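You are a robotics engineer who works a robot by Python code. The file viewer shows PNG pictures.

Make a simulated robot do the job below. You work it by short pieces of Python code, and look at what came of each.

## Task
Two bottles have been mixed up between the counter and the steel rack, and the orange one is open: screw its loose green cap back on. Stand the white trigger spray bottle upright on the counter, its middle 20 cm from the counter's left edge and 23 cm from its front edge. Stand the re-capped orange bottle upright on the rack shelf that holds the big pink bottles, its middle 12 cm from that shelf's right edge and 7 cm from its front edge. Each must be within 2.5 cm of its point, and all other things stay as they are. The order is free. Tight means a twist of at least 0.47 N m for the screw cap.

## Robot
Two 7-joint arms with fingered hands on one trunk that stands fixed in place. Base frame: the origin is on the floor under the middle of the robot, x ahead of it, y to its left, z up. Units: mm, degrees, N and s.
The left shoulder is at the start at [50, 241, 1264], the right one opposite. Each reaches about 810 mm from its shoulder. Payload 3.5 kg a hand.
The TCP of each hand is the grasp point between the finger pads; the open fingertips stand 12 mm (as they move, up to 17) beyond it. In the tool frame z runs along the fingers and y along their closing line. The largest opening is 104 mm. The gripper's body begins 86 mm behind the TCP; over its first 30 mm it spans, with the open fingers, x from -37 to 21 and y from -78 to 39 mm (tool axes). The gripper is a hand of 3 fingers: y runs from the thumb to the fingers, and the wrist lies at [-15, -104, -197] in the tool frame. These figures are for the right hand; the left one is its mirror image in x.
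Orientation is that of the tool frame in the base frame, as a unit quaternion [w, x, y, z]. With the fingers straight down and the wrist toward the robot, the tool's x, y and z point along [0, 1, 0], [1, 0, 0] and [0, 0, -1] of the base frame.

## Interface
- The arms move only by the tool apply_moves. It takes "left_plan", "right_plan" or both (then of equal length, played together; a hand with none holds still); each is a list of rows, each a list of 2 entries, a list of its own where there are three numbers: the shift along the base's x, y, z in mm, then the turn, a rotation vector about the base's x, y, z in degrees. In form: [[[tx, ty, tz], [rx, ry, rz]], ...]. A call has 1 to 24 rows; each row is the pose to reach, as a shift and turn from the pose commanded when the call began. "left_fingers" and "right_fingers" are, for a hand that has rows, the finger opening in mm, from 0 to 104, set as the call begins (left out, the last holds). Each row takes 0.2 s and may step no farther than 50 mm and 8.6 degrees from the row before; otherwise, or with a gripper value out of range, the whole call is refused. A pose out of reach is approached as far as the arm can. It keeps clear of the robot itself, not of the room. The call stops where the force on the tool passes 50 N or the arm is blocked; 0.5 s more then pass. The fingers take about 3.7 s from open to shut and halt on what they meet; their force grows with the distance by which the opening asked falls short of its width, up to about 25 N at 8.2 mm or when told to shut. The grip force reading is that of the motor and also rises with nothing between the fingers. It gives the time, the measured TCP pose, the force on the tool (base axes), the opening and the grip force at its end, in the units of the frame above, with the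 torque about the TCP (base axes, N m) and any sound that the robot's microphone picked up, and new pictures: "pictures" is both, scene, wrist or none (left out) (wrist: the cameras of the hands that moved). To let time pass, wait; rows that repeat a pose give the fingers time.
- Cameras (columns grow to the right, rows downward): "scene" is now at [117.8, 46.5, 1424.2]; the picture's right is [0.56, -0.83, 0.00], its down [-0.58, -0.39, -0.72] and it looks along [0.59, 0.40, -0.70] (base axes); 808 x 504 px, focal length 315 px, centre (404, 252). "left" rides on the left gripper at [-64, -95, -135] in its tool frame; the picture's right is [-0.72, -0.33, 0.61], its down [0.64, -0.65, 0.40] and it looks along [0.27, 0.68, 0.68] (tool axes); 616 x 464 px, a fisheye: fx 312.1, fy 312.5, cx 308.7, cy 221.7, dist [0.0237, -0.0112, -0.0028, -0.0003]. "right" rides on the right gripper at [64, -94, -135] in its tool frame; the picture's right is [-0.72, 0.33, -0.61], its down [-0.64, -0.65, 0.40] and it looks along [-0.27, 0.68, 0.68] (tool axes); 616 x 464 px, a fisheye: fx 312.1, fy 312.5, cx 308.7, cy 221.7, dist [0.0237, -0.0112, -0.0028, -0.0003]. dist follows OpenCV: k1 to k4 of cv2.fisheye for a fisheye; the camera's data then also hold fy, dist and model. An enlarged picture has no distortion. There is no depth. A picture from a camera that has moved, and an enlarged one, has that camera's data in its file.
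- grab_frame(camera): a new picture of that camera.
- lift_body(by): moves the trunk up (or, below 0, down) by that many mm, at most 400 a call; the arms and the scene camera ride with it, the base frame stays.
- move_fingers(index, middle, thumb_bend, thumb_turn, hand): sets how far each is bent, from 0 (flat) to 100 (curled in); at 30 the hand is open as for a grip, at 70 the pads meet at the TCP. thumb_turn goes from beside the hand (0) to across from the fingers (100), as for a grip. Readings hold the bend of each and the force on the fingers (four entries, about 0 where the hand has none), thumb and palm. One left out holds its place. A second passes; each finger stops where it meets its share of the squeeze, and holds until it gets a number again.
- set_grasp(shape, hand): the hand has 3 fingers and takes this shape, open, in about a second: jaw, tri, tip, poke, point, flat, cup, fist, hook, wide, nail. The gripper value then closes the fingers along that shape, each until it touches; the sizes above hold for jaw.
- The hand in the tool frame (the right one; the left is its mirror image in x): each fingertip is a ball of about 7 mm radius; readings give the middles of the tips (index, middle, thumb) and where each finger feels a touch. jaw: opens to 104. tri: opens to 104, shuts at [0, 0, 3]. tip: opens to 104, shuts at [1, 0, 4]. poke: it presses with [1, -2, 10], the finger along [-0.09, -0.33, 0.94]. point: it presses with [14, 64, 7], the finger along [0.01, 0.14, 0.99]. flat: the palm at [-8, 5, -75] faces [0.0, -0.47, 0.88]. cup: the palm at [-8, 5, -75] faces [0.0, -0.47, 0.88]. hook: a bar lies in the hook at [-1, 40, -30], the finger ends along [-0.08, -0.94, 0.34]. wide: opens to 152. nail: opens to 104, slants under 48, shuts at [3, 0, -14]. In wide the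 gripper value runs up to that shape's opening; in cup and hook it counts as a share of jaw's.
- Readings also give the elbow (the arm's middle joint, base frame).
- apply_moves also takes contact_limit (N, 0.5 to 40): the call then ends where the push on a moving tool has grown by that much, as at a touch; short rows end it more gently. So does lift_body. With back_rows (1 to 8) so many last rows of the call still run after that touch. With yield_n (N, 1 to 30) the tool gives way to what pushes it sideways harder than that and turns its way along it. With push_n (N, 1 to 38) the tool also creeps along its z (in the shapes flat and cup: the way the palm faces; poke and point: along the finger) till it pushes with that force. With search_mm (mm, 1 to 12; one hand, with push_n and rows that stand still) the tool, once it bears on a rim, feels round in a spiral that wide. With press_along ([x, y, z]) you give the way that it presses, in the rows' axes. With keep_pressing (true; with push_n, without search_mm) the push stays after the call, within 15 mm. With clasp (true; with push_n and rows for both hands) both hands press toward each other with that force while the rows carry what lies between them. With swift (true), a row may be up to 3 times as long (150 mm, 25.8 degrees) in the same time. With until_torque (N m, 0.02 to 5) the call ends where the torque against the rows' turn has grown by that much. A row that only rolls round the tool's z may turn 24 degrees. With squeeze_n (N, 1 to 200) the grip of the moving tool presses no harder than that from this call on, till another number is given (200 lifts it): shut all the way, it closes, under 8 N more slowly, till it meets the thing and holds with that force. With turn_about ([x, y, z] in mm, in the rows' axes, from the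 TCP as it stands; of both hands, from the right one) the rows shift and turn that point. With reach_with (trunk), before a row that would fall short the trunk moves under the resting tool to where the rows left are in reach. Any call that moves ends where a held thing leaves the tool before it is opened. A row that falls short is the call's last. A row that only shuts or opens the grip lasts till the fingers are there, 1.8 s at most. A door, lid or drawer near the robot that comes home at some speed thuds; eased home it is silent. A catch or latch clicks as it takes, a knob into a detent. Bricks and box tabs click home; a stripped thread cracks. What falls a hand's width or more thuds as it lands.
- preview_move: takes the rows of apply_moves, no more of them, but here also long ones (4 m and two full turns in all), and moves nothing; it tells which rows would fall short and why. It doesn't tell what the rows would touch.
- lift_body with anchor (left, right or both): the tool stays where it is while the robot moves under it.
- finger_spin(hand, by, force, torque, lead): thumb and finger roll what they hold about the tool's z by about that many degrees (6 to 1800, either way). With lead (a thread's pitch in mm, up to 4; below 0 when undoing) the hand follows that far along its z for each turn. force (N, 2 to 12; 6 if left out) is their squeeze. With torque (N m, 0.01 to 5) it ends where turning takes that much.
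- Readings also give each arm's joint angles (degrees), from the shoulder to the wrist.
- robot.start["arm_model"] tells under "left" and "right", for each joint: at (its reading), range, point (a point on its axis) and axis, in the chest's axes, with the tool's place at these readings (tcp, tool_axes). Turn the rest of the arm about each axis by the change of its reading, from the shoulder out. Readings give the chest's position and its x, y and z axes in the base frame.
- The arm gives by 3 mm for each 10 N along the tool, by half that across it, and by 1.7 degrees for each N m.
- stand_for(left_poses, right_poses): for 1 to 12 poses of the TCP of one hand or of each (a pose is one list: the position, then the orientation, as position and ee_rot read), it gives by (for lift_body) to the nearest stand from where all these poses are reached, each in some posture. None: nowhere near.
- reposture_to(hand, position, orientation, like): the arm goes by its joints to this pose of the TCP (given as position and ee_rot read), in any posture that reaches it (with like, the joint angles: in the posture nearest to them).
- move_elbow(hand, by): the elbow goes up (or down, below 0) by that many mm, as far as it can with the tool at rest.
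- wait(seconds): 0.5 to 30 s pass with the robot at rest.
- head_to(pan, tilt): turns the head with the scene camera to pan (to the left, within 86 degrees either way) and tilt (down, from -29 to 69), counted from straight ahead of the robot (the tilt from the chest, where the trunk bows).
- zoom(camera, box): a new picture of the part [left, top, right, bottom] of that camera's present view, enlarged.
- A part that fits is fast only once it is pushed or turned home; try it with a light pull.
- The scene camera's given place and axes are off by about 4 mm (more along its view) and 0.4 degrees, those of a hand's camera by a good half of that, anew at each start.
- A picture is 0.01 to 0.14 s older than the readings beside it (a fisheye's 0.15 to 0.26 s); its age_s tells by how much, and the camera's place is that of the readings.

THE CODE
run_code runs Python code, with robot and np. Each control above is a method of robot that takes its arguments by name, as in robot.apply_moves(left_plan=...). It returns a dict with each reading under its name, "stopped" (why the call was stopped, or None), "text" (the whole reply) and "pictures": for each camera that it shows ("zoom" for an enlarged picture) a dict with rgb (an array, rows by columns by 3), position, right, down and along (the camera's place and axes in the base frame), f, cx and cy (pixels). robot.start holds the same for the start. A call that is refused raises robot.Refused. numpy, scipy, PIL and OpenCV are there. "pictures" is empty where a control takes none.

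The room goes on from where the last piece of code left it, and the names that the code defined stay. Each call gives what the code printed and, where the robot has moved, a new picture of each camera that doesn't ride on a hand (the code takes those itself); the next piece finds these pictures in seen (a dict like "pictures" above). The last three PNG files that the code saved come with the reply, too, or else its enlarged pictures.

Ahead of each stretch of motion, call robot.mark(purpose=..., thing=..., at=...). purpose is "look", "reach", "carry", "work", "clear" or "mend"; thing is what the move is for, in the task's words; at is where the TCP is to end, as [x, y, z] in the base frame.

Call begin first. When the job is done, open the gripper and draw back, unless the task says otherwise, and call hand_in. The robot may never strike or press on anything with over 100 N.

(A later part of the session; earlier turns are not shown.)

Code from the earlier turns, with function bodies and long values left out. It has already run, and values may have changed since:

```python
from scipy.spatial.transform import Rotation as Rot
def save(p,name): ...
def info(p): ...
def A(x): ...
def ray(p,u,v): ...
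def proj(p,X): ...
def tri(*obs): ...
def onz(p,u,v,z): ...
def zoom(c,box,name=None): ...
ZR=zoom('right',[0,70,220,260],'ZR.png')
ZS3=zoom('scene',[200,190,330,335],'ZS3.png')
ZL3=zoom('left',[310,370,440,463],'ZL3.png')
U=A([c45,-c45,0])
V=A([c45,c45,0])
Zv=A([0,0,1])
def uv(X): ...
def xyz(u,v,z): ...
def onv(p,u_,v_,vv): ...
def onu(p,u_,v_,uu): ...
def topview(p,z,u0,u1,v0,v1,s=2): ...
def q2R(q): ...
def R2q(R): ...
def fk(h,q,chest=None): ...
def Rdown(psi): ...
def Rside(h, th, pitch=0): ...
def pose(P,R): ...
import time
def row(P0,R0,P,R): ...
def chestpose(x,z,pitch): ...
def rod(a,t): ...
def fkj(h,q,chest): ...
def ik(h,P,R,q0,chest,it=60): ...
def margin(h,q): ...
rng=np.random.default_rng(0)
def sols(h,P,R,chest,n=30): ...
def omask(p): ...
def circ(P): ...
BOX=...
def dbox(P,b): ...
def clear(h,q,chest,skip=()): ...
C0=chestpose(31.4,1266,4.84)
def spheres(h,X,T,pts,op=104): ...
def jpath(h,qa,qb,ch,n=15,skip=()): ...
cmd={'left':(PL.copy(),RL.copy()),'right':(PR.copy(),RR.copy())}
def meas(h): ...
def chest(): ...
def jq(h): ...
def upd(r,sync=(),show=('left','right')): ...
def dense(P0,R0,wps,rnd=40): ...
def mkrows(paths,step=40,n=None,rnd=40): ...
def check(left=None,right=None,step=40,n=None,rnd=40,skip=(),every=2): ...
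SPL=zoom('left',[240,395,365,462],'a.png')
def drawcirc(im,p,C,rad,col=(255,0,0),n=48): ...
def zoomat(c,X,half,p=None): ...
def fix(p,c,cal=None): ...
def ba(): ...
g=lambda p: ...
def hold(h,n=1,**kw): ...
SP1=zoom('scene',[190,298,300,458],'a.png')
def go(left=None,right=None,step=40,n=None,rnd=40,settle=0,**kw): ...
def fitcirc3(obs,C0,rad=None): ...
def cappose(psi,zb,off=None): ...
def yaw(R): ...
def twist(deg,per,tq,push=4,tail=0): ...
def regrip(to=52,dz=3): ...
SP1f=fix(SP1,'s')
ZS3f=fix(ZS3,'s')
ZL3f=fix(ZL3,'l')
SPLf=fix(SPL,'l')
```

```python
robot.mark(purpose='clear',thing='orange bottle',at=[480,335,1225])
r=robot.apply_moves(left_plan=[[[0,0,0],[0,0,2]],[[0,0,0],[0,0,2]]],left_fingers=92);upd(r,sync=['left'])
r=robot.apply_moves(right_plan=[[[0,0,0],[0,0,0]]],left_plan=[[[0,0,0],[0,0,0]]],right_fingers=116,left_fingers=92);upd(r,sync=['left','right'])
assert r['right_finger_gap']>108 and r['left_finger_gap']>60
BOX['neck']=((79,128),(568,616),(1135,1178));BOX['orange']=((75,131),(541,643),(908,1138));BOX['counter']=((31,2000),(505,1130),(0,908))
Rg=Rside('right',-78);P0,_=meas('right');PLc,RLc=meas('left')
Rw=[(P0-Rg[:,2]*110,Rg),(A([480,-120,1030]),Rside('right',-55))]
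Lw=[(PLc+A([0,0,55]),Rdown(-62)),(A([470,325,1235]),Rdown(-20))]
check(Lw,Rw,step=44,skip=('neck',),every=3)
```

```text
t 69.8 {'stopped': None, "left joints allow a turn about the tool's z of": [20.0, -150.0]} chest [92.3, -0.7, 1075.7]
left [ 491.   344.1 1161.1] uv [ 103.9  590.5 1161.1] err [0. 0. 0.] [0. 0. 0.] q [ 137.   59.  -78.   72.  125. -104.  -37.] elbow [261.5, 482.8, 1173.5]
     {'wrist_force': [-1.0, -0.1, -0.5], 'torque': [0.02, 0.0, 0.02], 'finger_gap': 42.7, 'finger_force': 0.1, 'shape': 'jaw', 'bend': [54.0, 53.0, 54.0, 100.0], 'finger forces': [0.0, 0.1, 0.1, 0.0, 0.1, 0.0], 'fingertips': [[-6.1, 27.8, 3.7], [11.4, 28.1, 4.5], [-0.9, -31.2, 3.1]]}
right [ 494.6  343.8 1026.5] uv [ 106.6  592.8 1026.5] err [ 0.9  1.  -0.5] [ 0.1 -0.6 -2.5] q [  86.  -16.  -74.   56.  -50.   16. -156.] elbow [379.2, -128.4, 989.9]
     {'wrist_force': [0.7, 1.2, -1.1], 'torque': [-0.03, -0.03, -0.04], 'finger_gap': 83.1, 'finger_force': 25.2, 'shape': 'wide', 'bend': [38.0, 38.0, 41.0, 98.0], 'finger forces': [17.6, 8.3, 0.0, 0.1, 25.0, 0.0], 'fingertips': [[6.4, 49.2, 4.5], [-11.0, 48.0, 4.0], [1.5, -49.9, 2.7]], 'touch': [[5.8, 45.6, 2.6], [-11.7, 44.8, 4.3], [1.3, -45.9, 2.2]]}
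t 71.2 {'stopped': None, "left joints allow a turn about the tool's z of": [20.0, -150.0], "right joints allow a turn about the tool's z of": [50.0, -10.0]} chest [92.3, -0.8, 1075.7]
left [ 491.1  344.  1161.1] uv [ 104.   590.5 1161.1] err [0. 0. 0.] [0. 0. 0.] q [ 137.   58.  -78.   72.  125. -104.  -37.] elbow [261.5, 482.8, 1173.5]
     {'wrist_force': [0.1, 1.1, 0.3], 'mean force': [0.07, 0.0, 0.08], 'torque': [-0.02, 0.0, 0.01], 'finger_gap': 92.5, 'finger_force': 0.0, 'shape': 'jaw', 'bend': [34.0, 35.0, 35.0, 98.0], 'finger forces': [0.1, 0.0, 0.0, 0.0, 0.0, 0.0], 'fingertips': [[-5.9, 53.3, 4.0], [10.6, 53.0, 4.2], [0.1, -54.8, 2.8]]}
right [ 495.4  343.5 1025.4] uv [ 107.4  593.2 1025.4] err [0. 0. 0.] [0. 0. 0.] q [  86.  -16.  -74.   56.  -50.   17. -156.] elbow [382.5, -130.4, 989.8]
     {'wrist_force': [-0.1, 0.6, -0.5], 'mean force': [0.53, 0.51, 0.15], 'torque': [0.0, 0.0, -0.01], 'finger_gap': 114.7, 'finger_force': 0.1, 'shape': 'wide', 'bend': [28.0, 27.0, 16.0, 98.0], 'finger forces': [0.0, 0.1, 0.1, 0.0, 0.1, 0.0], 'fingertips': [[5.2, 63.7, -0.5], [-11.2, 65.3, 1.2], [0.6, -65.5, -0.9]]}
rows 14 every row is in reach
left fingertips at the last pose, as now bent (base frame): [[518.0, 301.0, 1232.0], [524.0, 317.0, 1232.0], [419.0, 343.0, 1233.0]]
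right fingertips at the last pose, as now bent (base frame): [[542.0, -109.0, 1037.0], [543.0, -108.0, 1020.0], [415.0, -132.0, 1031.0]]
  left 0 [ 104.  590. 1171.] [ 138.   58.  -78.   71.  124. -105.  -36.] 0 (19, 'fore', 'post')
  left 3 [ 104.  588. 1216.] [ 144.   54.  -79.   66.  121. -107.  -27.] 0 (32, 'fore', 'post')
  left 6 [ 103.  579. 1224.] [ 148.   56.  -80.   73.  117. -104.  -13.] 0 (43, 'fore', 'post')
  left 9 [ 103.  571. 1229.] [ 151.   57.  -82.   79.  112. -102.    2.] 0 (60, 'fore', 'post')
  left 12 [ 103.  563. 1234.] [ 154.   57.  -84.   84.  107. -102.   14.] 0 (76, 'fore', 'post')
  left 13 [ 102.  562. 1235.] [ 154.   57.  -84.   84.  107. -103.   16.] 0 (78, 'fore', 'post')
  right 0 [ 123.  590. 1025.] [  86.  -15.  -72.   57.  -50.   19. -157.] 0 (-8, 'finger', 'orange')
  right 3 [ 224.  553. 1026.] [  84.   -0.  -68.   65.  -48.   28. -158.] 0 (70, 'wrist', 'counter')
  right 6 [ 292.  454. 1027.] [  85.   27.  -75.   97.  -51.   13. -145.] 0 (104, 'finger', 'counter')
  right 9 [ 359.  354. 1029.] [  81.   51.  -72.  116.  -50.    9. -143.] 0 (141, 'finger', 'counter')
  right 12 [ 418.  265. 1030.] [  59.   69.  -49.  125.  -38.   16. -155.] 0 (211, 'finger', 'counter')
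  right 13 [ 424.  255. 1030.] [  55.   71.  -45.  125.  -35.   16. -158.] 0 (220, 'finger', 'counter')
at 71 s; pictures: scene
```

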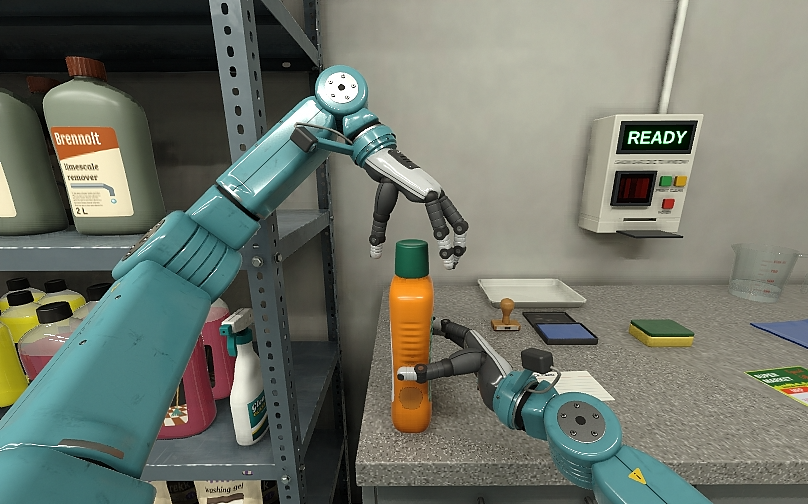

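```python
BOX['spray']=((-257,-191),(683,790),(733,1010))
def simpath(h,q,P0,R0,wps,ch,rnd=50,n=16,skip=(),op=None,verbose=True):
    P,Q,L=dense(P0,R0,wps,rnd);worst=(999,);mm=999
    for i in np.linspace(0,399,n+1)[1:].astype(int):
        q,e,pts=ik(h,P[i],Rot.from_quat(Q[i]).as_matrix(),q,ch);c=clear(h,q,ch,skip);worst=min(worst,c);mm=min(mm,margin(h,q)-e)
        if verbose: print('   ',uv(P[i]).round(),q.round(),round(e),c,'elb',pts[3].round(),'wr',pts[5].round())
    return q,worst,mm
C4=chestpose(25,1306,3.8)
PRE=xyz(-262,612,862);RPRE=Rside('left',18)
qp,e,pts=ik('left',PRE,RPRE,[-25,25,0,80,100,60,45],C4);print('pre',qp.round(),pts[[3,5]].round())
for Pm,pm in (([470,325,1235],-20),([420,290,1230],0),([380,270,1200],10),([350,280,1120],10)):
    q,_,_=simpath('left',jq('left'),*meas('left'),[(PLc+A([0,0,55]),Rdown(-62)),(A(Pm),Rdown(pm))],chest(),n=6,verbose=False)
    for t in np.linspace(0,1,6)[1:]: q,e,_=ik('left',A(Pm),Rdown(pm),q,chestpose(92-67*t,1076+230*t,14.8-11*t))
    print(Pm,pm,q.round(),round(e),jpath('left',q,qp,C4))
    if Pm[0]==420:
        for t in np.linspace(0,1,9):
            qq=q*(1-t)+qp*t;X,T,pts,_=fkj('left',qq,C4);print('     ',X.round(),uv(X).round(),T[:,2].round(2),T[:,1].round(2),clear('left',qq,C4))
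qg,_,_=simpath('left',qp,PRE,RPRE,[(xyz(-224,738,855),RPRE)],C4,n=2,skip=('spray',))
simpath('left',qg,xyz(-224,738,855),RPRE,[(xyz(-228,730,880),RPRE),(xyz(-240,570,920),Rside('left',20)),(xyz(-100,480,1020),Rside('left',35)),(xyz(60,462,1070),Rside('left',45)),(xyz(200,462,1075),Rside('left',42)),(xyz(280,560,1075),Rside('left',28)),(xyz(265,680,1070),Rside('left',18)),(xyz(231,735,1050),Rside('left',15))],C4,n=20,skip=('spray',))
```

```text
pre [-25.  27.   1.  72.  96.  63.  50.] [[ -59.  379. 1056.]
 [ 119.  435.  847.]]
[470, 325, 1235] -20 [ 123.   73. -100.  110.   93.  -69.   19.] 0 ((-54, 'fore', 'orange'), 218, 0, 974)
[420, 290, 1230] 0 [ 131.   72. -105.  129.   81.  -79.   58.] 0 ((-46, 'fore', 'orange'), 235, 0, 1073)
      [ 420.  290. 1230.] [  92.  502. 1230.] [ 0.  0. -1.] [ 1. -0.  0.] (40, 'finger', 'neck')
      [ 463.  206. 1220.] [ 182.  472. 1220.] [ 0.01 -0.29 -0.96] [ 0.99 -0.15  0.05] (110, 'fore', 'post')
      [ 497.  132. 1223.] [ 258.  445. 1223.] [-0.01 -0.61 -0.79] [ 0.97 -0.2   0.14] (94, 'fore', 'post')
      [ 534.   96. 1232.] [ 310.  446. 1232.] [ 0.02 -0.87 -0.49] [ 0.97 -0.1   0.22] (70, 'fore', 'neck')
      [ 580.  119. 1224.] [ 327.  494. 1224.] [ 0.18 -0.98 -0.12] [0.96 0.16 0.21] (-1, 'fore', 'neck')
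      [ 616.  206. 1170.] [ 290.  581. 1170.] [ 0.48 -0.86  0.17] [0.86 0.5  0.08] (-47, 'fore', 'orange')
      [ 596.  342. 1062.] [ 179.  663. 1062.] [ 0.81 -0.52  0.27] [ 0.56  0.82 -0.11] (-38, 'wrist', 'orange')
      [474. 494. 935.] [-14. 684. 935.] [ 0.99 -0.04  0.16] [ 0.07  0.98 -0.19] (0, 'finger', 'post')
      [247. 618. 862.] [-262.  612.  862.] [ 0.89  0.45 -0.  ] [-0.45  0.89 -0.  ] (61, 'finger', 'pink')
[380, 270, 1200] 10 [ 132.   70. -108.  141.   76.  -85.   80.] 0 ((-41, 'wrist', 'orange'), 254, 0, 1142)
[350, 280, 1120] 10 [ 108.   77. -100.  144.   61.  -82.   79.] 26 ((-38, 'wrist', 'orange'), 240, 0, 1042)
    [-243.  675.  858.] [-13.  29.  -0.  61.  96.  58.  51.] 0 (16, 'finger', 'pink') elb [  -2.  389. 1044.] wr [177. 466. 844.]
    [-224.  738.  855.] [ 4. 31. -6. 41. 92. 54. 57.] 0 (13, 'finger', 'post') elb [  75.  393. 1044.] wr [235. 498. 840.]
    [-230.  709.  885.] [-10.  31.   2.  64.  99.  55.  44.] 0 (11, 'finger', 'post') elb [  10.  398. 1048.] wr [210. 482. 870.]
    [-233.  660.  898.] [-21.  29.   4.  78. 101.  59.  40.] 0 (15, 'finger', 'post') elb [ -41.  391. 1056.] wr [171. 451. 882.]
    [-237.  611.  910.] [-31.  27.   5.  89. 100.  62.  39.] 0 (51, 'finger', 'post') elb [ -84.  381. 1069.] wr [132. 420. 895.]
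    [-232.  568.  925.] [-39.  25.   5.  98.  98.  65.  37.] 0 (92, 'finger', 'post') elb [-118.  371. 1084.] wr [101. 389. 910.]
    [-198.  543.  950.] [-43.  24.   3. 107.  97.  66.  32.] 0 (109, 'finger', 'post') elb [-134.  365. 1094.] wr [ 96. 357. 935.]
    [-161.  519.  976.] [-45.  23.   1. 116.  95.  66.  27.] 0 (98, 'finger', 'post') elb [-146.  360. 1101.] wr [ 94. 325. 961.]
    [-125.  496. 1002.] [-47.  22.  -3. 124.  94.  66.  21.] 0 (104, 'finger', 'post') elb [-153.  355. 1106.] wr [ 93. 294. 987.]
    [ -84.  479. 1025.] [-46.  21.  -7. 129.  92.  66.  14.] 0 (117, 'finger', 'post') elb [-151.  347. 1099.] wr [ 100.  264. 1010.]
    [ -36.  473. 1040.] [-40.  19. -12. 132.  92.  65.   6.] 0 (113, 'finger', 'orange') elb [-133.  334. 1078.] wr [ 123.  235. 1025.]
    [  12.  467. 1055.] [-33.  16. -17. 133.  93.  63.  -3.] 0 (95, 'finger', 'orange') elb [-110.  317. 1055.] wr [ 147.  208. 1040.]
    [  60.  463. 1068.] [-26.  12. -22. 132.  94.  62. -11.] 0 (50, 'finger', 'orange') elb [ -81.  294. 1034.] wr [ 173.  178. 1053.]
    [ 110.  462. 1072.] [-18.   6. -26. 126.  93.  64. -16.] 0 (22, 'finger', 'orange') elb [ -41.  258. 1015.] wr [ 209.  141. 1057.]
    [ 161.  462. 1074.] [ -9.  -1. -28. 118.  90.  66. -18.] 0 (22, 'finger', 'orange') elb [   0.  222. 1006.] wr [ 247.  101. 1058.]
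    [ 206.  472. 1075.] [ -1.  -7. -28. 108.  88.  68. -18.] 0 (29, 'finger', 'orange') elb [  45.  190. 1006.] wr [ 292.   69. 1060.]
    [ 239.  510. 1075.] [ 10. -12. -24.  95.  87.  71. -16.] 0 (34, 'finger', 'orange') elb [ 101.  168. 1016.] wr [ 353.   55. 1060.]
    [ 270.  550. 1075.] [ 22. -15. -20.  78.  85.  75. -11.] 0 (56, 'finger', 'orange') elb [ 160.  153. 1039.] wr [ 417.   45. 1060.]
    [ 275.  596. 1074.] [ 31. -15. -15.  65.  86.  77.  -5.] 0 (61, 'finger', 'orange') elb [ 204.  158. 1061.] wr [ 467.   61. 1058.]
    [ 269.  647. 1071.] [ 41. -13. -11.  51.  87.  78.   1.] 0 (57, 'finger', 'orange') elb [ 244.  171. 1087.] wr [ 510.   91. 1056.]
    [ 256.  694. 1065.] [ 51. -10.  -8.  32.  87.  78.  10.] 0 (47, 'finger', 'orange') elb [ 283.  186. 1126.] wr [ 546.  125. 1050.]
    [ 231.  735. 1050.] [65. -7. -8.  4. 87. 76. 26.] 8 (32, 'finger', 'orange') elb [ 302.  206. 1148.] wr [ 557.  170. 1039.]
at 71 s; pictures: none, as the robot has not moved
```

```python
C4=chestpose(29,1281,4.5)
qp,e,pts=ik('left',PRE,RPRE,[-25,30,-5,80,100,65,45],C4);print('pre',qp.round())
Pm=A([455,315,1232]);pm=-20
qs,_,_=simpath('left',jq('left'),*meas('left'),[(PLc+A([0,0,55]),Rdown(-62)),(Pm,Rdown(pm))],chest(),n=6,verbose=False)
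for t in np.linspace(0,1,6)[1:]: qs,e,_=ik('left',Pm,Rdown(pm),qs,chestpose(92-63*t,1076+205*t,14.8-10.3*t))
print(qs.round())
def cost(qa,n=7):
    X=[];c=999;b=999
    for a,bq in ((qs,qa),(qa,qp)):
        for t in np.linspace(0,1,n+1)[1:]:
            q=a*(1-t)+bq*t;x,T,pts,_=fkj('left',q,C4);X.append(np.r_[x,pts[5]]);c=min(c,clear('left',q,C4,('spray',))[0]+(25 if (a is qs and t<.2) or (bq is qp and t>.9) else 0))
            b=min(b,min(np.hypot(*p[:2]) for p in (x,pts[5],pts[3])))
    X=A([np.r_[Pm,fkj('left',qs,C4)[2][5]]]+X);D=np.diff(X,axis=0)
    L=np.linalg.norm(D[:,:3],axis=1).sum()+np.linalg.norm(D[:,3:],axis=1).sum()
    J=np.abs(qa-qs).sum()+np.abs(qp-qa).sum()
    return L+2*J+20*max(0,75-c)+20*max(0,270-b)+30*max(0,12-margin('left',qa))+30*max(0,qa[5]+25),round(L),c,round(b)
best=A([40,50,-60,110,90,-40,30.]);bc=cost(best)
for k in range(350):
    q=best+rng.normal(size=7)*(8 if k<200 else 3);c=cost(q)
    if c[0]<bc[0]: best,bc=q,c
print(best.round(),bc,jpath('left',qs,best,C4),jpath('left',best,qp,C4))
for a,b in ((qs,best),(best,qp)):
    for t in np.linspace(0,1,6)[1:]:
        qq=a*(1-t)+b*t;X,T,pts,_=fkj('left',qq,C4);print('     ',X.round(),uv(X).round(),T[:,2].round(2),T[:,1].round(2),clear('left',qq,C4))
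```

```text
pre [-29.  31.  -0.  81. 103.  67.  46.]
[127.  73. -98. 113.  94. -73.  22.]
[ -3.  83.   7. 115.  78. -33.  22.] (np.float64(4259.477644214371), 1375, -12, 405) ((-11, 'finger', 'orange'), 44, 0, 168) ((-24, 'finger', 'post'), 99, 0, 507)
      [ 474.  296. 1199.] [ 126.  544. 1199.] [ 0.04 -0.15 -0.99] [ 0.93 -0.35  0.09] (41, 'finger', 'neck')
      [ 487.  298. 1171.] [ 134.  554. 1171.] [ 0.1  -0.26 -0.96] [ 0.94 -0.3   0.18] (16, 'finger', 'orange')
      [ 493.  316. 1147.] [ 125.  572. 1147.] [ 0.17 -0.33 -0.93] [ 0.94 -0.22  0.25] (-9, 'finger', 'orange')
      [ 495.  343. 1127.] [ 107.  593. 1127.] [ 0.24 -0.33 -0.91] [ 0.94 -0.15  0.31] (0, 'finger', 'neck')
      [ 494.  368. 1114.] [  88.  609. 1114.] [ 0.31 -0.3  -0.9 ] [ 0.93 -0.11  0.36] (-11, 'finger', 'orange')
      [ 519.  383. 1096.] [  96.  638. 1096.] [ 0.5  -0.57 -0.65] [0.86 0.24 0.45] (-6, 'finger', 'orange')
      [ 522.  438. 1065.] [  59.  679. 1065.] [ 0.73 -0.58 -0.35] [0.68 0.63 0.38] (6, 'wrist', 'post')
      [ 483.  515. 1007.] [ -23.  706. 1007.] [ 0.93 -0.35 -0.12] [0.37 0.9  0.22] (-24, 'finger', 'post')
      [390. 585. 932.] [-138.  690.  932.] [ 1.    0.04 -0.01] [-0.04  1.    0.06] (-15, 'finger', 'spray')
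      [247. 618. 862.] [-262.  612.  862.] [ 0.89  0.45 -0.  ] [-0.45  0.89 -0.  ] (61, 'finger', 'pink')
at 71 s; pictures: none, as the robot has not moved
```

```python
BB=A([BOX[k] for k in BOX]);Muv=np.stack([U,V,Zv])
def fclear(q,ch):
    X,T,pts,_=fkj('left',q,ch);S=spheres('left',X,T,pts,92);P=A([s[1] for s in S])@Muv.T;r_=A([s[2] for s in S])
    d=np.linalg.norm(np.maximum(np.maximum(BB[None,:,:,0]-P[:,None],P[:,None]-BB[None,:,:,1]),0),axis=2)-r_[:,None]
    return d.min(),X,pts
Pm=A([450,270,1232]);pm=-20
qs,_,_=simpath('left',jq('left'),*meas('left'),[(PLc+A([0,0,60]),Rdown(-62)),(Pm,Rdown(pm))],chest(),n=6,verbose=False)
for t in np.linspace(0,1,6)[1:]: qs,e,_=ik('left',Pm,Rdown(pm),qs,chestpose(92-63*t,1076+205*t,14.8-10.3*t))
print(qs.round())
def cost(qa,n=8):
    X=[];c=[];b=999
    for a,bq in ((qs,qa),(qa,qp)):
        for t in np.linspace(0,1,n+1)[1:]:
            d,x,pts=fclear(a*(1-t)+bq*t,C4);X.append(np.r_[x,pts[5]]);c.append(d);b=min(b,min(np.hypot(*p[:2]) for p in (x,pts[5],pts[3])))
    X=A([np.r_[Pm,fkj('left',qs,C4)[2][5]]]+X);D=np.diff(X,axis=0);c=A(c)[:-1]
    L=np.linalg.norm(D[:,:3],axis=1).sum()+np.linalg.norm(D[:,3:],axis=1).sum()
    J=np.abs(qa-qs).sum()+np.abs(qp-qa).sum()
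    return L+2*J+20*np.maximum(0,65-c).sum()+20*max(0,270-b)+30*max(0,10-margin('left',qa)),round(L),c.round(),round(b)
t0=time.time()
for init in ([10,35,-45,132,92,-20,25],[-25,35,-25,125,92,0,25]):
    best=A(init);bc=cost(best)
    for k in range(400):
        q=best+rng.normal(size=7)*(6 if k<200 else 2.5);c=cost(q)
        if c[0]<bc[0]: best,bc=q,c
    print(best.round(),bc,jpath('left',qs,best,C4),jpath('left',best,qp,C4))
    for a,b in ((qs,best),(best,qp)):
      for t in np.linspace(0,1,6)[1:]:
        qq=a*(1-t)+b*t;X,T,pts,_=fkj('left',qq,C4);print('     ',X.round(),uv(X).round(),T[:,2].round(2),T[:,1].round(2),pts[5].round(),clear('left',qq,C4))
print(time.time()-t0)
```

```text
[128.  68. -99. 117.  93. -72.  32.]
[ -0.  16. -36. 134.  96. -11.  14.] (np.float64(8189.488233958082), 2346, array([ 99.,  82.,  85.,  90., 110., 153., 197., 224., 199., 134.,  61., -11., -14.,  26.,  30.]), 271) ((66, 'finger', 'neck'), 110, 108, 570) ((-18, 'finger', 'counter'), 208, 14, 896)
      [ 422.  140. 1151.] [ 200.  397. 1151.] [-0.14 -0.14 -0.98] [ 0.76 -0.65 -0.02] [ 381.  246. 1343.] (86, 'upper', 'post')
      [ 345.   18. 1111.] [ 231.  257. 1111.] [-0.36 -0.39 -0.85] [ 0.57 -0.81  0.12] [ 368.  186. 1258.] (87, 'upper', 'post')
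      [ 272.  -64. 1139.] [ 238.  147. 1139.] [-0.55 -0.66 -0.51] [ 0.57 -0.74  0.36] [ 330.  146. 1190.] (104, 'fore', 'orange')
      [ 261.  -85. 1200.] [ 244.  124. 1200.] [-0.5  -0.87 -0.01] [ 0.77 -0.45  0.45] [ 285.  129. 1141.] (172, 'fore', 'orange')
      [ 312.  -38. 1219.] [ 248.  194. 1219.] [-0.11 -0.9   0.41] [ 0.97 -0.01  0.24] [ 236.  135. 1098.] (224, 'fore', 'orange')
      [ 414.   40. 1111.] [ 264.  321. 1111.] [ 0.34 -0.86  0.38] [ 0.94  0.33 -0.09] [ 250.  170. 1031.] (160, 'finger', 'orange')
      [459. 167. 994.] [206. 443. 994.] [ 0.72 -0.65  0.24] [ 0.69  0.65 -0.31] [244. 222. 965.] (44, 'finger', 'orange')
      [439. 323. 899.] [ 82. 539. 899.] [ 0.95 -0.31  0.06] [ 0.31  0.89 -0.34] [218. 287. 909.] (-15, 'finger', 'counter')
      [361. 483. 851.] [-86. 597. 851.] [ 0.99  0.1  -0.04] [-0.1   0.97 -0.22] [176. 359. 868.] (-3, 'finger', 'post')
      [247. 618. 862.] [-262.  612.  862.] [ 0.89  0.45 -0.  ] [-0.45  0.89 -0.  ] [119. 435. 847.] (61, 'finger', 'pink')
[-56.  26.  -9. 130. 105.  41.  38.] (np.float64(3330.2385910711932), 1970, array([ 98.,  87.,  67.,  92., 135., 133.,  69.,  99., 114., 105., 107.,  85.,  80.,  71.,  56.]), 275) ((40, 'finger', 'counter'), 292, 0, 751) ((56, 'finger', 'spray'), 37, 11, 315)
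      [ 425.  115. 1141.] [ 219.  381. 1141.] [-0.21 -0.39 -0.89] [ 0.82 -0.57  0.05] [ 388.  262. 1305.] (88, 'upper', 'post')
      [ 373.    9. 1122.] [ 258.  270. 1122.] [-0.38 -0.81 -0.45] [ 0.86 -0.49  0.15] [ 364.  225. 1181.] (67, 'fore', 'orange')
      [ 378.   11. 1122.] [ 260.  275. 1122.] [-0.11 -0.98  0.15] [ 0.99 -0.11  0.  ] [ 296.  214. 1078.] (126, 'fore', 'orange')
      [ 387.  130. 1038.] [ 181.  366. 1038.] [ 0.55 -0.76  0.33] [ 0.81  0.4  -0.43] [ 190.  231. 1004.] (111, 'finger', 'orange')
      [258. 321. 921.] [-44. 409. 921.] [ 0.98 -0.21 -0.06] [ 0.13  0.79 -0.6 ] [ 49. 270. 983.] (100, 'finger', 'counter')
      [262. 377. 886.] [-81. 452. 886.] [ 0.99 -0.09 -0.1 ] [ 0.03  0.87 -0.49] [ 62. 296. 944.] (108, 'finger', 'counter')
      [265. 438. 863.] [-122.  497.  863.] [ 0.99  0.04 -0.12] [-0.08  0.93 -0.37] [ 76. 327. 911.] (98, 'finger', 'post')
      [264. 500. 852.] [-167.  540.  852.] [ 0.98  0.18 -0.11] [-0.2   0.95 -0.24] [ 91. 361. 884.] (80, 'finger', 'post')
      [258. 561. 853.] [-214.  580.  852.] [ 0.94  0.32 -0.06] [-0.33  0.94 -0.12] [106. 398. 862.] (61, 'finger', 'spray')
      [247. 618. 862.] [-262.  612.  862.] [ 0.89  0.45 -0.  ] [-0.45  0.89 -0.  ] [119. 435. 847.] (61, 'finger', 'pink')
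3.064502239227295
at 71 s; pictures: none, as the robot has not moved
```

```python
Pm=A([440,275,1228]);pm=-40;Rm=Rdown(pm)
qs,_,_=simpath('left',jq('left'),*meas('left'),[(PLc+A([0,0,60]),Rdown(-62)),(Pm,Rm)],chest(),n=6,verbose=False)
for t in np.linspace(0,1,6)[1:]: qs,e,_=ik('left',Pm,Rm,qs,chestpose(92-63*t,1076+205*t,14.8-10.3*t))
print(qs.round())
def wp(x): return [(x[0:3]*10,Rot.from_rotvec(np.radians(x[3:6]*3)).as_matrix()@Rm),(x[6:9]*10,Rot.from_rotvec(np.radians(x[9:12]*3)).as_matrix()@RPRE),(PRE,RPRE)]
def cost2(x):
    P,Q,L=dense(Pm,Rm,wp(x),120);q=qs;c=[];pen=0;J=0
    for i in np.linspace(0,399,21)[1:].astype(int):
        q1,e,pts=ik('left',P[i],Rot.from_quat(Q[i]).as_matrix(),q,C4,8);J+=np.linalg.norm(q1-q);q=q1
        d,X,pts=fclear(q,C4);c.append(d);pen+=10*e*(e>1)+10*max(0,8-margin('left',q))+10*max(0,q[1]-76)+10*max(0,270-min(np.hypot(*p[:2]) for p in (X,pts[5],pts[3])))
    c=A(c)[:-1];Lp=np.linalg.norm(np.diff(P,axis=0),axis=1).sum()
    return .5*L+Lp+2*J+pen+15*np.maximum(0,60-c).sum()+20*max(0,40-q[5])+10*max(0,abs(q[4]-100)-20),round(L),round(Lp),round(J),round(pen),c.min().round(),q.round()
t0=time.time()
def init(q1,q2):
    X1,T1,_,_=fkj('left',A(q1),C4);X2,T2,_,_=fkj('left',A(q2),C4)
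    return np.r_[X1/10,np.degrees(Rot.from_matrix(T1@Rm.T).as_rotvec())/3,X2/10,np.degrees(Rot.from_matrix(T2@RPRE.T).as_rotvec())/3]
found=[]
for x in (init([40,65,-60,125,95,-25,35],[-35,45,-20,115,100,25,40]),init([50,60,-75,120,70,-25,55],[-25,55,-35,115,110,35,40])):
    bc=cost2(x)
    for k in range(700):
        y=x+rng.normal(size=12)*(1.5 if k<350 else .6)*(rng.random(12)<.5);c=cost2(y)
        if c[0]<bc[0]: x,bc=y,c
    print(bc,time.time()-t0);found.append((bc[0],x))
xb=min(found,key=lambda f:f[0])[1]
simpath('left',qs,Pm,Rm,wp(xb),C4,rnd=120,n=20)
for P,R in wp(xb):print(P.round(),R[:,2].round(2),R[:,1].round(2))
```

```text
[123.  71. -95. 113. 105. -70.   4.]
(np.float64(2183.922670670383), 1313, 867, 323, 1, np.float64(61.0), array([-24.,  48., -25.,  81., 121.,  84.,  53.])) 12.602149963378906
(np.float64(2199.858348736346), 1271, 916, 324, 0, np.float64(62.0), array([-25.,  47., -23.,  81., 120.,  83.,  53.])) 25.351730346679688
    [ 130.  475. 1204.] [119.  72. -96. 116. 108. -63.  10.] 0 (89, 'finger', 'orange') elb [ 159.  520. 1326.] wr [ 371.  350. 1393.]
    [ 144.  442. 1178.] [114.  73. -98. 119. 111. -54.  16.] 0 (96, 'wrist', 'neck') elb [ 157.  522. 1314.] wr [ 369.  344. 1353.]
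    [ 157.  410. 1153.] [ 108.   74. -100.  122.  113.  -44.   21.] 0 (82, 'wrist', 'neck') elb [ 157.  523. 1301.] wr [ 365.  336. 1308.]
    [ 171.  377. 1128.] [ 102.   74. -103.  125.  115.  -33.   23.] 0 (75, 'wrist', 'neck') elb [ 161.  523. 1288.] wr [ 357.  325. 1258.]
    [ 181.  348. 1102.] [  94.   72. -105.  127.  118.  -21.   22.] 0 (61, 'fore', 'orange') elb [ 166.  521. 1271.] wr [ 343.  313. 1206.]
    [ 181.  331. 1076.] [  83.   73. -104.  129.  123.  -10.   18.] 0 (66, 'fore', 'orange') elb [ 160.  522. 1250.] wr [ 318.  310. 1158.]
    [ 170.  324. 1049.] [ 59.  75. -89. 131. 126.  -2.  13.] 0 (97, 'fore', 'orange') elb [ 134.  526. 1218.] wr [ 284.  313. 1115.]
    [ 148.  329. 1022.] [ 21.  76. -59. 132. 117.   4.  19.] 0 (114, 'finger', 'orange') elb [  90.  528. 1191.] wr [ 243.  322. 1080.]
    [123. 337. 995.] [ -5.  75. -43. 132. 105.  12.  30.] 0 (113, 'finger', 'orange') elb [  54.  528. 1180.] wr [ 202.  330. 1049.]
    [ 98. 346. 968.] [-15.  74. -42. 130. 100.  23.  37.] 0 (91, 'finger', 'counter') elb [  35.  526. 1177.] wr [ 163.  332. 1021.]
    [ 73. 354. 941.] [-21.  72. -43. 128.  99.  33.  41.] 0 (76, 'finger', 'counter') elb [  19.  521. 1168.] wr [129. 331. 996.]
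    [ 47. 363. 915.] [-25.  68. -44. 125.  99.  41.  45.] 0 (69, 'finger', 'counter') elb [   2.  514. 1156.] wr [101. 326. 974.]
    [ 18. 379. 894.] [-29.  66. -44. 122. 101.  48.  48.] 0 (61, 'finger', 'counter') elb [ -13.  508. 1149.] wr [ 78. 324. 958.]
    [-16. 402. 880.] [-32.  64. -43. 119. 103.  56.  50.] 0 (61, 'finger', 'counter') elb [ -25.  503. 1146.] wr [ 61. 327. 946.]
    [-54. 432. 873.] [-35.  62. -41. 116. 105.  64.  51.] 0 (91, 'finger', 'counter') elb [ -34.  499. 1144.] wr [ 53. 335. 935.]
    [-95. 468. 870.] [-36.  61. -38. 112. 108.  71.  52.] 0 (116, 'finger', 'counter') elb [ -41.  496. 1142.] wr [ 52. 347. 923.]
    [-137.  504.  868.] [-36.  58. -34. 107. 112.  77.  52.] 0 (87, 'finger', 'post') elb [ -45.  490. 1134.] wr [ 59. 362. 908.]
    [-179.  540.  866.] [-34.  55. -31. 101. 116.  80.  53.] 0 (84, 'finger', 'post') elb [ -47.  482. 1122.] wr [ 73. 381. 889.]
    [-220.  576.  864.] [-31.  52. -28.  92. 119.  83.  53.] 0 (63, 'finger', 'spray') elb [ -43.  471. 1104.] wr [ 93. 405. 869.]
    [-262.  612.  862.] [-24.  48. -25.  81. 121.  84.  53.] 0 (61, 'finger', 'pink') elb [ -30.  458. 1083.] wr [119. 435. 847.]
[ 361.   80. 1076.] [-0.33 -0.84 -0.43] [ 0.93 -0.36 -0.02]
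[273. 256. 876.] [ 0.73 -0.67 -0.14] [ 0.52  0.67 -0.53]
[247. 618. 862.] [0.89 0.45 0.  ] [-0.45  0.89 -0.  ]
at 71 s; pictures: none, as the robot has not moved
```

```python
Rw=[(P0-Rg[:,2]*110,Rg),(A([490,-150,1030]),Rside('right',-50))]
Lw=[(PLc+A([0,0,60]),Rdown(-62)),(Pm,Rm)]
robot.mark(purpose='clear',thing='orange bottle',at=Pm.tolist())
r=go(Lw,Rw,step=40,rnd=25,right_fingers=125)
assert not r['stopped']
robot.mark(purpose='reach',thing='white trigger spray bottle',at=xyz(-224,738,850).round().tolist())
r=upd(robot.lift_body(by=205,anchor='left'),sync=['left','right'])
print(r['chest axes'])
W=wp(xb)
check(W,step=44,rnd=120,every=2)
```

```text
t 74.7 {'stopped': None, "left joints allow a turn about the tool's z of": [60.0, -70.0], "right joints allow a turn about the tool's z of": [360.0, -30.0]} chest [92.4, -0.2, 1075.9]
left [ 439.9  274.3 1229.3] uv [ 117.1  505.  1229.3] err [-0.1 -0.7  1.3] [0.1 0.  0.3] q [ 151.   56.  -79.   89.  118. -100.    8.] elbow [238.8, 475.0, 1209.6]
     {'wrist_force': [-0.6, -0.3, -0.3], 'torque': [-0.06, -0.02, 0.01], 'finger_gap': 92.5, 'finger_force': 0.1, 'shape': 'jaw', 'bend': [34.0, 35.0, 35.0, 98.0], 'finger forces': [0.0, 0.1, 0.0, 0.0, 0.0, 0.0], 'fingertips': [[-5.9, 53.3, 4.0], [10.6, 53.0, 4.2], [0.1, -54.8, 2.8]]}
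right [ 491.  -147.9 1029.5] uv [ 451.8  242.6 1029.5] err [ 1.   2.1 -0.5] [-0.2 -0.2 -0.1] q [  43.   73.  -32.  125.  -38.   16. -155.] elbow [179.6, -523.7, 991.4]
     {'wrist_force': [0.3, -0.2, 0.7], 'torque': [-0.04, -0.02, 0.0], 'finger_gap': 124.1, 'finger_force': 0.1, 'shape': 'wide', 'bend': [25.0, 24.0, 0.0, 100.0], 'finger forces': [0.0, 0.0, 0.0, 0.0, 0.0, 0.1], 'fingertips': [[5.7, 69.5, -4.0], [-11.0, 69.4, -2.1], [1.0, -69.4, -3.7]]}
t 78.2 {'stopped': None} chest [26.8, -0.4, 1280.4]
left [ 439.3  274.8 1227.6] uv [ 116.3  504.9 1227.6] err [0. 0. 0.] [0. 0. 0.] q [123.  71. -95. 112. 105. -70.   4.] elbow [159.5, 511.6, 1338.8]
     {'wrist_force': [-0.4, 0.2, -0.2], 'torque': [-0.02, -0.03, -0.01], 'finger_gap': 92.5, 'finger_force': 0.1, 'shape': 'jaw', 'bend': [34.0, 35.0, 35.0, 98.0], 'finger forces': [0.0, 0.1, 0.1, 0.0, 0.0, 0.0], 'fingertips': [[-5.9, 53.3, 4.0], [10.6, 53.0, 4.2], [0.1, -54.8, 2.8]]}
right [ 489.4 -150.1 1233.7] uv [ 452.2  239.9 1233.7] err [0. 0. 0.] [0. 0. 0.] q [  34.   52.  -21.  110.  -66.   35. -136.] elbow [168.1, -473.5, 1120.4]
     {'wrist_force': [-0.1, 0.2, -0.2], 'torque': [0.03, -0.01, -0.02], 'finger_gap': 124.1, 'finger_force': 0.1, 'shape': 'wide', 'bend': [25.0, 24.0, 0.0, 100.0], 'finger forces': [0.0, 0.0, 0.1, 0.0, 0.0, 0.0], 'fingertips': [[5.7, 69.5, -4.0], [-11.0, 69.4, -2.1], [1.0, -69.4, -3.7]]}
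[[0.9972, 0.0, -0.0754], [0.0, 1.0, 0.0], [0.0754, 0.0, 0.9972]]
rows 32 every row is in reach
left fingertips at the last pose, as now bent (base frame): [[227.0, 667.0, 869.0], [227.0, 667.0, 852.0], [275.0, 572.0, 863.0]]
  left 0 [ 120.  496. 1221.] [122.  71. -96. 113. 106. -68.   6.] 0 (78, 'finger', 'neck')
  left 2 [ 136.  458. 1191.] [117.  73. -97. 117. 110. -59.  13.] 0 (96, 'finger', 'orange')
  left 4 [ 155.  415. 1157.] [ 110.   74. -100.  121.  113.  -46.   20.] 0 (84, 'wrist', 'neck')
  left 6 [ 173.  372. 1124.] [ 101.   73. -104.  125.  116.  -31.   22.] 0 (72, 'fore', 'neck')
  left 8 [ 182.  339. 1090.] [  90.   72. -106.  127.  122.  -15.   20.] 0 (59, 'fore', 'orange')
  left 10 [ 173.  325. 1055.] [ 66.  75. -94. 130. 131.  -3.   9.] 0 (90, 'fore', 'orange')
  left 12 [ 146.  330. 1019.] [ 11.  75. -49. 132. 129.   3.   6.] 0 (113, 'finger', 'orange')
  left 14 [112. 341. 984.] [-27.  65. -19. 131. 118.   5.  13.] 0 (104, 'finger', 'counter')
  left 16 [ 79. 352. 948.] [-42.  49.  -8. 128. 112.   4.  15.] 0 (79, 'finger', 'counter')
  left 18 [ 45. 364. 913.] [-48.  32.  -1. 124. 110.   0.  16.] 0 (68, 'finger', 'counter')
  left 20 [  5. 387. 887.] [-51.  16.   7. 121. 109.  -4.  14.] 0 (58, 'finger', 'counter')
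  left 22 [-43. 423. 874.] [-49.   1.  18. 117. 109.  -8.   8.] 0 (81, 'finger', 'counter')
  left 24 [-98. 470. 870.] [-40. -12.  32. 112. 112. -13.  -3.] 0 (115, 'finger', 'post')
  left 26 [-153.  518.  867.] [-26. -20.  48. 105. 117. -17. -16.] 0 (81, 'finger', 'post')
  left 28 [-208.  565.  865.] [ -7. -21.  67.  95. 123. -22. -33.] 0 (70, 'finger', 'spray')
  left 30 [-254.  605.  862.] [  8. -16.  83.  83. 130. -28. -50.] 0 (60, 'finger', 'spray')
  left 31 [-262.  612.  862.] [ 11. -14.  86.  81. 131. -29. -53.] 0 (61, 'finger', 'pink')
at 78 s; pictures: scene
```

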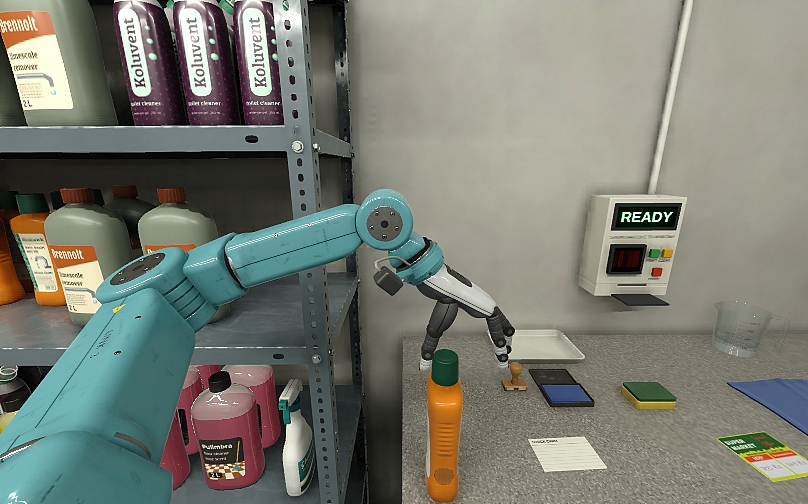

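```python
C4=chest();qs=jq('left');Ps,Rs=meas('left')
def cost3(qa):
    X=[];c=[];b=999
    for t in np.linspace(0,1,17):
        d,x,pts=fclear(qs*(1-t)+qa*t,C4);X.append(x);c.append(d);b=min(b,min(np.hypot(*p[:2]) for p in (x,pts[5],pts[3])))
    X=A(X);d=X[-1]-X[0];s=np.clip((X-X[0])@d/(d@d),0,1);dev=np.linalg.norm(X-X[0]-s[:,None]*d,axis=1).max();sink=min(X[0,2],X[-1,2])-X[:,2].min()
    Xa,Ta,_,_=fkj('left',qa,C4);P,Q,L=dense(Xa,Ta,[(PRE,RPRE)]);q=qa
    for i in np.linspace(0,399,9)[1:-1].astype(int):
        q,e,pts=ik('left',P[i],Rot.from_quat(Q[i]).as_matrix(),q,C4,8);c.append(fclear(q,C4)[0])
    c=A(c);Lp=np.linalg.norm(np.diff(X,axis=0),axis=1).sum()
    return Lp+L+15*np.maximum(0,65-c).sum()+10*max(0,dev-175)+10*max(0,sink-25)+10*max(0,290-b)+20*max(0,25-qa[5])+20*max(0,14-margin('left',qa)),round(Lp),round(L),c.min().round(),round(dev),round(sink),round(b),q.round()
outs=[]
for ini in ([-25,68,-44,125,99,41,45],[-35,50,-20,120,110,35,35]):
    x=A(ini);bc=cost3(x)
    for k in range(700):
        y=x+rng.normal(size=7)*(5 if k<350 else 2)*(rng.random(7)<.6);c=cost3(y)
        if c[0]<bc[0]: x,bc=y,c
    print(x.round(),bc);outs.append((bc[0],x))
qA=min(outs,key=lambda o:o[0])[1]
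for t in np.linspace(0,1,11):
    qq=qs*(1-t)+qA*t;X,T,pts,_=fkj('left',qq,C4);print('     ',X.round(),uv(X).round(),T[:,2].round(2),T[:,1].round(2),pts[5].round(),(X+T@A([-64,-95,-135])).round(),clear('left',qq,C4))
```

```text
[-22.  89. -25. 149. 118.  35.  29.] (np.float64(1277.4045621403575), 247, 575, np.float64(60.0), 52, 0, 361, array([-30.,  58., -33.,  95., 120.,  89.,  53.]))
[ -9.  50. -37. 138. 111.  25. -17.] (np.float64(1123.5175282890614), 373, 583, np.float64(65.0), 69, 0, 300, array([-36.,  31.,  -1.,  92.,  93.,  66.,  45.]))
      [ 440.  275. 1228.] [ 117.  505. 1228.] [-0.  0. -1.] [ 0.77 -0.64 -0.  ] [ 370.  353. 1426.] [ 326.  286. 1363.] (74, 'finger', 'neck')
      [ 441.  222. 1188.] [ 155.  469. 1188.] [-0.02 -0.11 -0.99] [ 0.69 -0.72  0.07] [ 384.  329. 1376.] [ 332.  262. 1322.] (75, 'finger', 'orange')
      [ 431.  170. 1154.] [ 184.  425. 1154.] [-0.05 -0.25 -0.97] [ 0.62 -0.77  0.16] [ 388.  308. 1325.] [ 329.  239. 1282.] (93, 'wrist', 'neck')
      [ 414.  122. 1129.] [ 206.  379. 1129.] [-0.09 -0.4  -0.91] [ 0.58 -0.77  0.28] [ 384.  289. 1275.] [ 320.  217. 1245.] (80, 'fore', 'neck')
      [ 394.   82. 1114.] [ 220.  336. 1114.] [-0.13 -0.55 -0.82] [ 0.58 -0.72  0.39] [ 371.  272. 1228.] [ 305.  198. 1214.] (69, 'fore', 'neck')
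      [ 375.   51. 1107.] [ 229.  301. 1107.] [-0.15 -0.7  -0.7 ] [ 0.61 -0.62  0.49] [ 351.  259. 1186.] [ 286.  181. 1188.] (65, 'fore', 'orange')
      [ 361.   31. 1107.] [ 234.  277. 1107.] [-0.12 -0.83 -0.55] [ 0.68 -0.47  0.56] [ 325.  248. 1148.] [ 267.  168. 1168.] (83, 'fore', 'orange')
      [ 354.   25. 1108.] [ 233.  268. 1108.] [-0.05 -0.92 -0.4 ] [ 0.76 -0.29  0.57] [ 295.  240. 1117.] [ 248.  159. 1154.] (112, 'fore', 'orange')
      [ 354.   32. 1106.] [ 227.  273. 1106.] [ 0.07 -0.96 -0.27] [ 0.84 -0.09  0.54] [ 261.  235. 1091.] [ 230.  154. 1143.] (143, 'fore', 'orange')
      [ 356.   54. 1097.] [ 214.  289. 1097.] [ 0.23 -0.96 -0.18] [0.88 0.12 0.45] [ 225.  233. 1072.] [ 215.  154. 1134.] (171, 'finger', 'orange')
      [ 355.   87. 1079.] [ 190.  313. 1079.] [ 0.41 -0.9  -0.15] [0.88 0.34 0.34] [ 188.  234. 1059.] [ 201.  160. 1126.] (152, 'finger', 'orange')
at 78 s; pictures: none, as the robot has not moved
```

```python
done=False
for qA in ([-13,46,-34,134,110,30,-12],[-9,50,-37,138,111,25,-17]):
    qA=A(qA);c=cost3(qA);print(c)
    if c[3]<55: continue
    X,T,_,_=fkj('left',qA,C4)
    try: r=robot.reposture_to(hand='left',position=X.tolist(),orientation=R2q(T),like=qA.tolist())
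    except robot.Refused as ex: print(ex);continue
    cmd['left']=(X,T);upd(r,show=['left']);done=True;break
if done:
    r=robot.head_to(pan=48,tilt=42);upd(r,show=[])
    check([(PRE,RPRE)],step=40)
```

```text
(np.float64(1489.0110916711894), 400, 547, np.float64(58.0), 110, 0, 301, array([-35.,  31.,  -2.,  91.,  95.,  66.,  44.]))
t 82.9 {'stopped': None} chest [26.8, -0.4, 1279.9]
left [ 379.1  122.6 1049.8] uv [ 181.4  354.8 1049.8] err [ 0.4  1.6 -0.4] [ 0.2 -0.2 -0. ] q [-12.  46. -35. 134. 110.  31. -12.] elbow [5.5, 447.8, 1062.2]
     {'wrist_force': [0.0, 0.3, 0.0], 'torque': [-0.01, -0.01, -0.01], 'finger_gap': 92.5, 'finger_force': 0.1, 'shape': 'jaw', 'bend': [34.0, 35.0, 35.0, 98.0], 'finger forces': [0.0, 0.0, 0.1, 0.0, 0.0, 0.0], 'fingertips': [[-5.9, 53.3, 4.0], [10.6, 53.0, 4.2], [0.1, -54.8, 2.8]]}
t 84.2 {'stopped': None} chest [26.8, -0.4, 1279.9]
rows 16 every row is in reach
left fingertips at the last pose, as now bent (base frame): [[227.0, 667.0, 868.0], [227.0, 667.0, 851.0], [275.0, 571.0, 862.0]]
  left 0 [ 170.  361. 1045.] [-16.  47. -33. 134. 105.  32.  -7.] 0 (107, 'finger', 'orange')
  left 2 [ 113.  394. 1021.] [-28.  47. -26. 130.  90.  41.   9.] 0 (75, 'finger', 'orange')
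  left 4 [ 50. 430. 994.] [-36.  47. -22. 125.  83.  52.  21.] 0 (49, 'finger', 'orange')
  left 6 [-12. 467. 968.] [-40.  45. -18. 118.  83.  61.  29.] 0 (80, 'finger', 'counter')
  left 8 [-75. 503. 941.] [-41.  41. -14. 110.  87.  67.  35.] 0 (79, 'finger', 'counter')
  left 10 [-138.  540.  914.] [-39.  38. -10. 102.  92.  69.  40.] 0 (56, 'finger', 'post')
  left 12 [-201.  576.  888.] [-35.  36.  -6.  92.  98.  70.  44.] 0 (60, 'finger', 'spray')
  left 14 [-253.  606.  866.] [-30.  34.  -3.  83. 104.  69.  46.] 0 (59, 'finger', 'spray')
  left 15 [-262.  612.  862.] [-29.  34.  -3.  81. 105.  69.  47.] 0 (61, 'finger', 'pink')
at 84 s; pictures: scene
```

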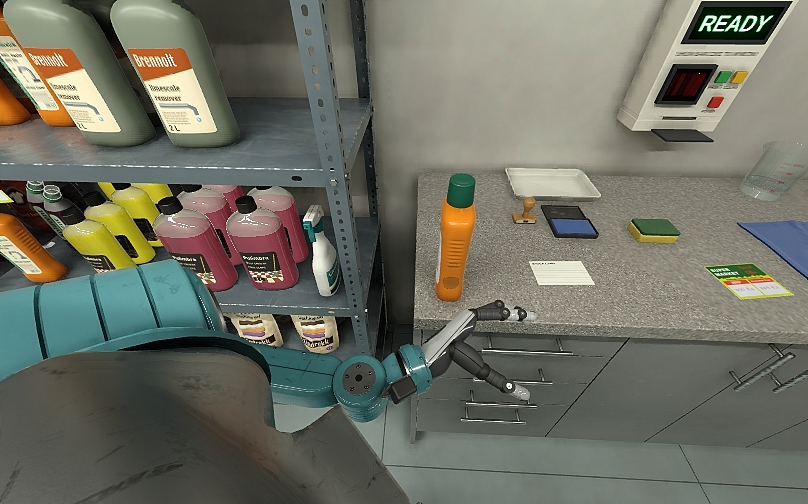

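```python
OB2=zoom('scene',[410,165,505,305]);SP3=zoom('scene',[280,195,390,325]);CT2=zoom('scene',[400,160,640,345])
PRE=xyz(-262,620,838)
r=go([(xyz(-90,470,925),Rside('left',45)),(PRE,RPRE)],step=42,rnd=150,settle=1,left_fingers=100,pictures='wrist')
L6=r['pictures']['left'];SL6=zoomat('left',xyz(-224,738,860),170,L6)
save(np.hstack([np.pad(L6['rgb'],((0,152),(0,0),(0,0))),SL6['rgb']]),'w.png');save(SP3,'a.png')
```

```text
t 88.1 {'stopped': None, "left joints allow a turn about the tool's z of": [40.0, -180.0]} chest [26.7, -0.4, 1280.3]
left [253.1 623.  838.5] uv [-261.6  619.5  838.5] err [-0.  -0.7  0.5] [ 0.1 -0.1 -0.1] q [-24.  32.  -6.  72. 102.  67.  52.] elbow [-48.4, 399.1, 1040.5]
     {'wrist_force': [0.4, 0.7, 0.3], 'torque': [0.01, 0.03, 0.05], 'finger_gap': 94.6, 'finger_force': 0.1, 'shape': 'jaw', 'bend': [32.0, 32.0, 34.0, 98.0], 'finger forces': [0.0, 0.0, 0.1, 0.0, 0.0, 0.0], 'fingertips': [[-6.0, 56.0, 2.5], [10.7, 56.2, 4.0], [0.2, -57.9, 2.0]]}
at 88 s; pictures: scene, w.png, a.png
```

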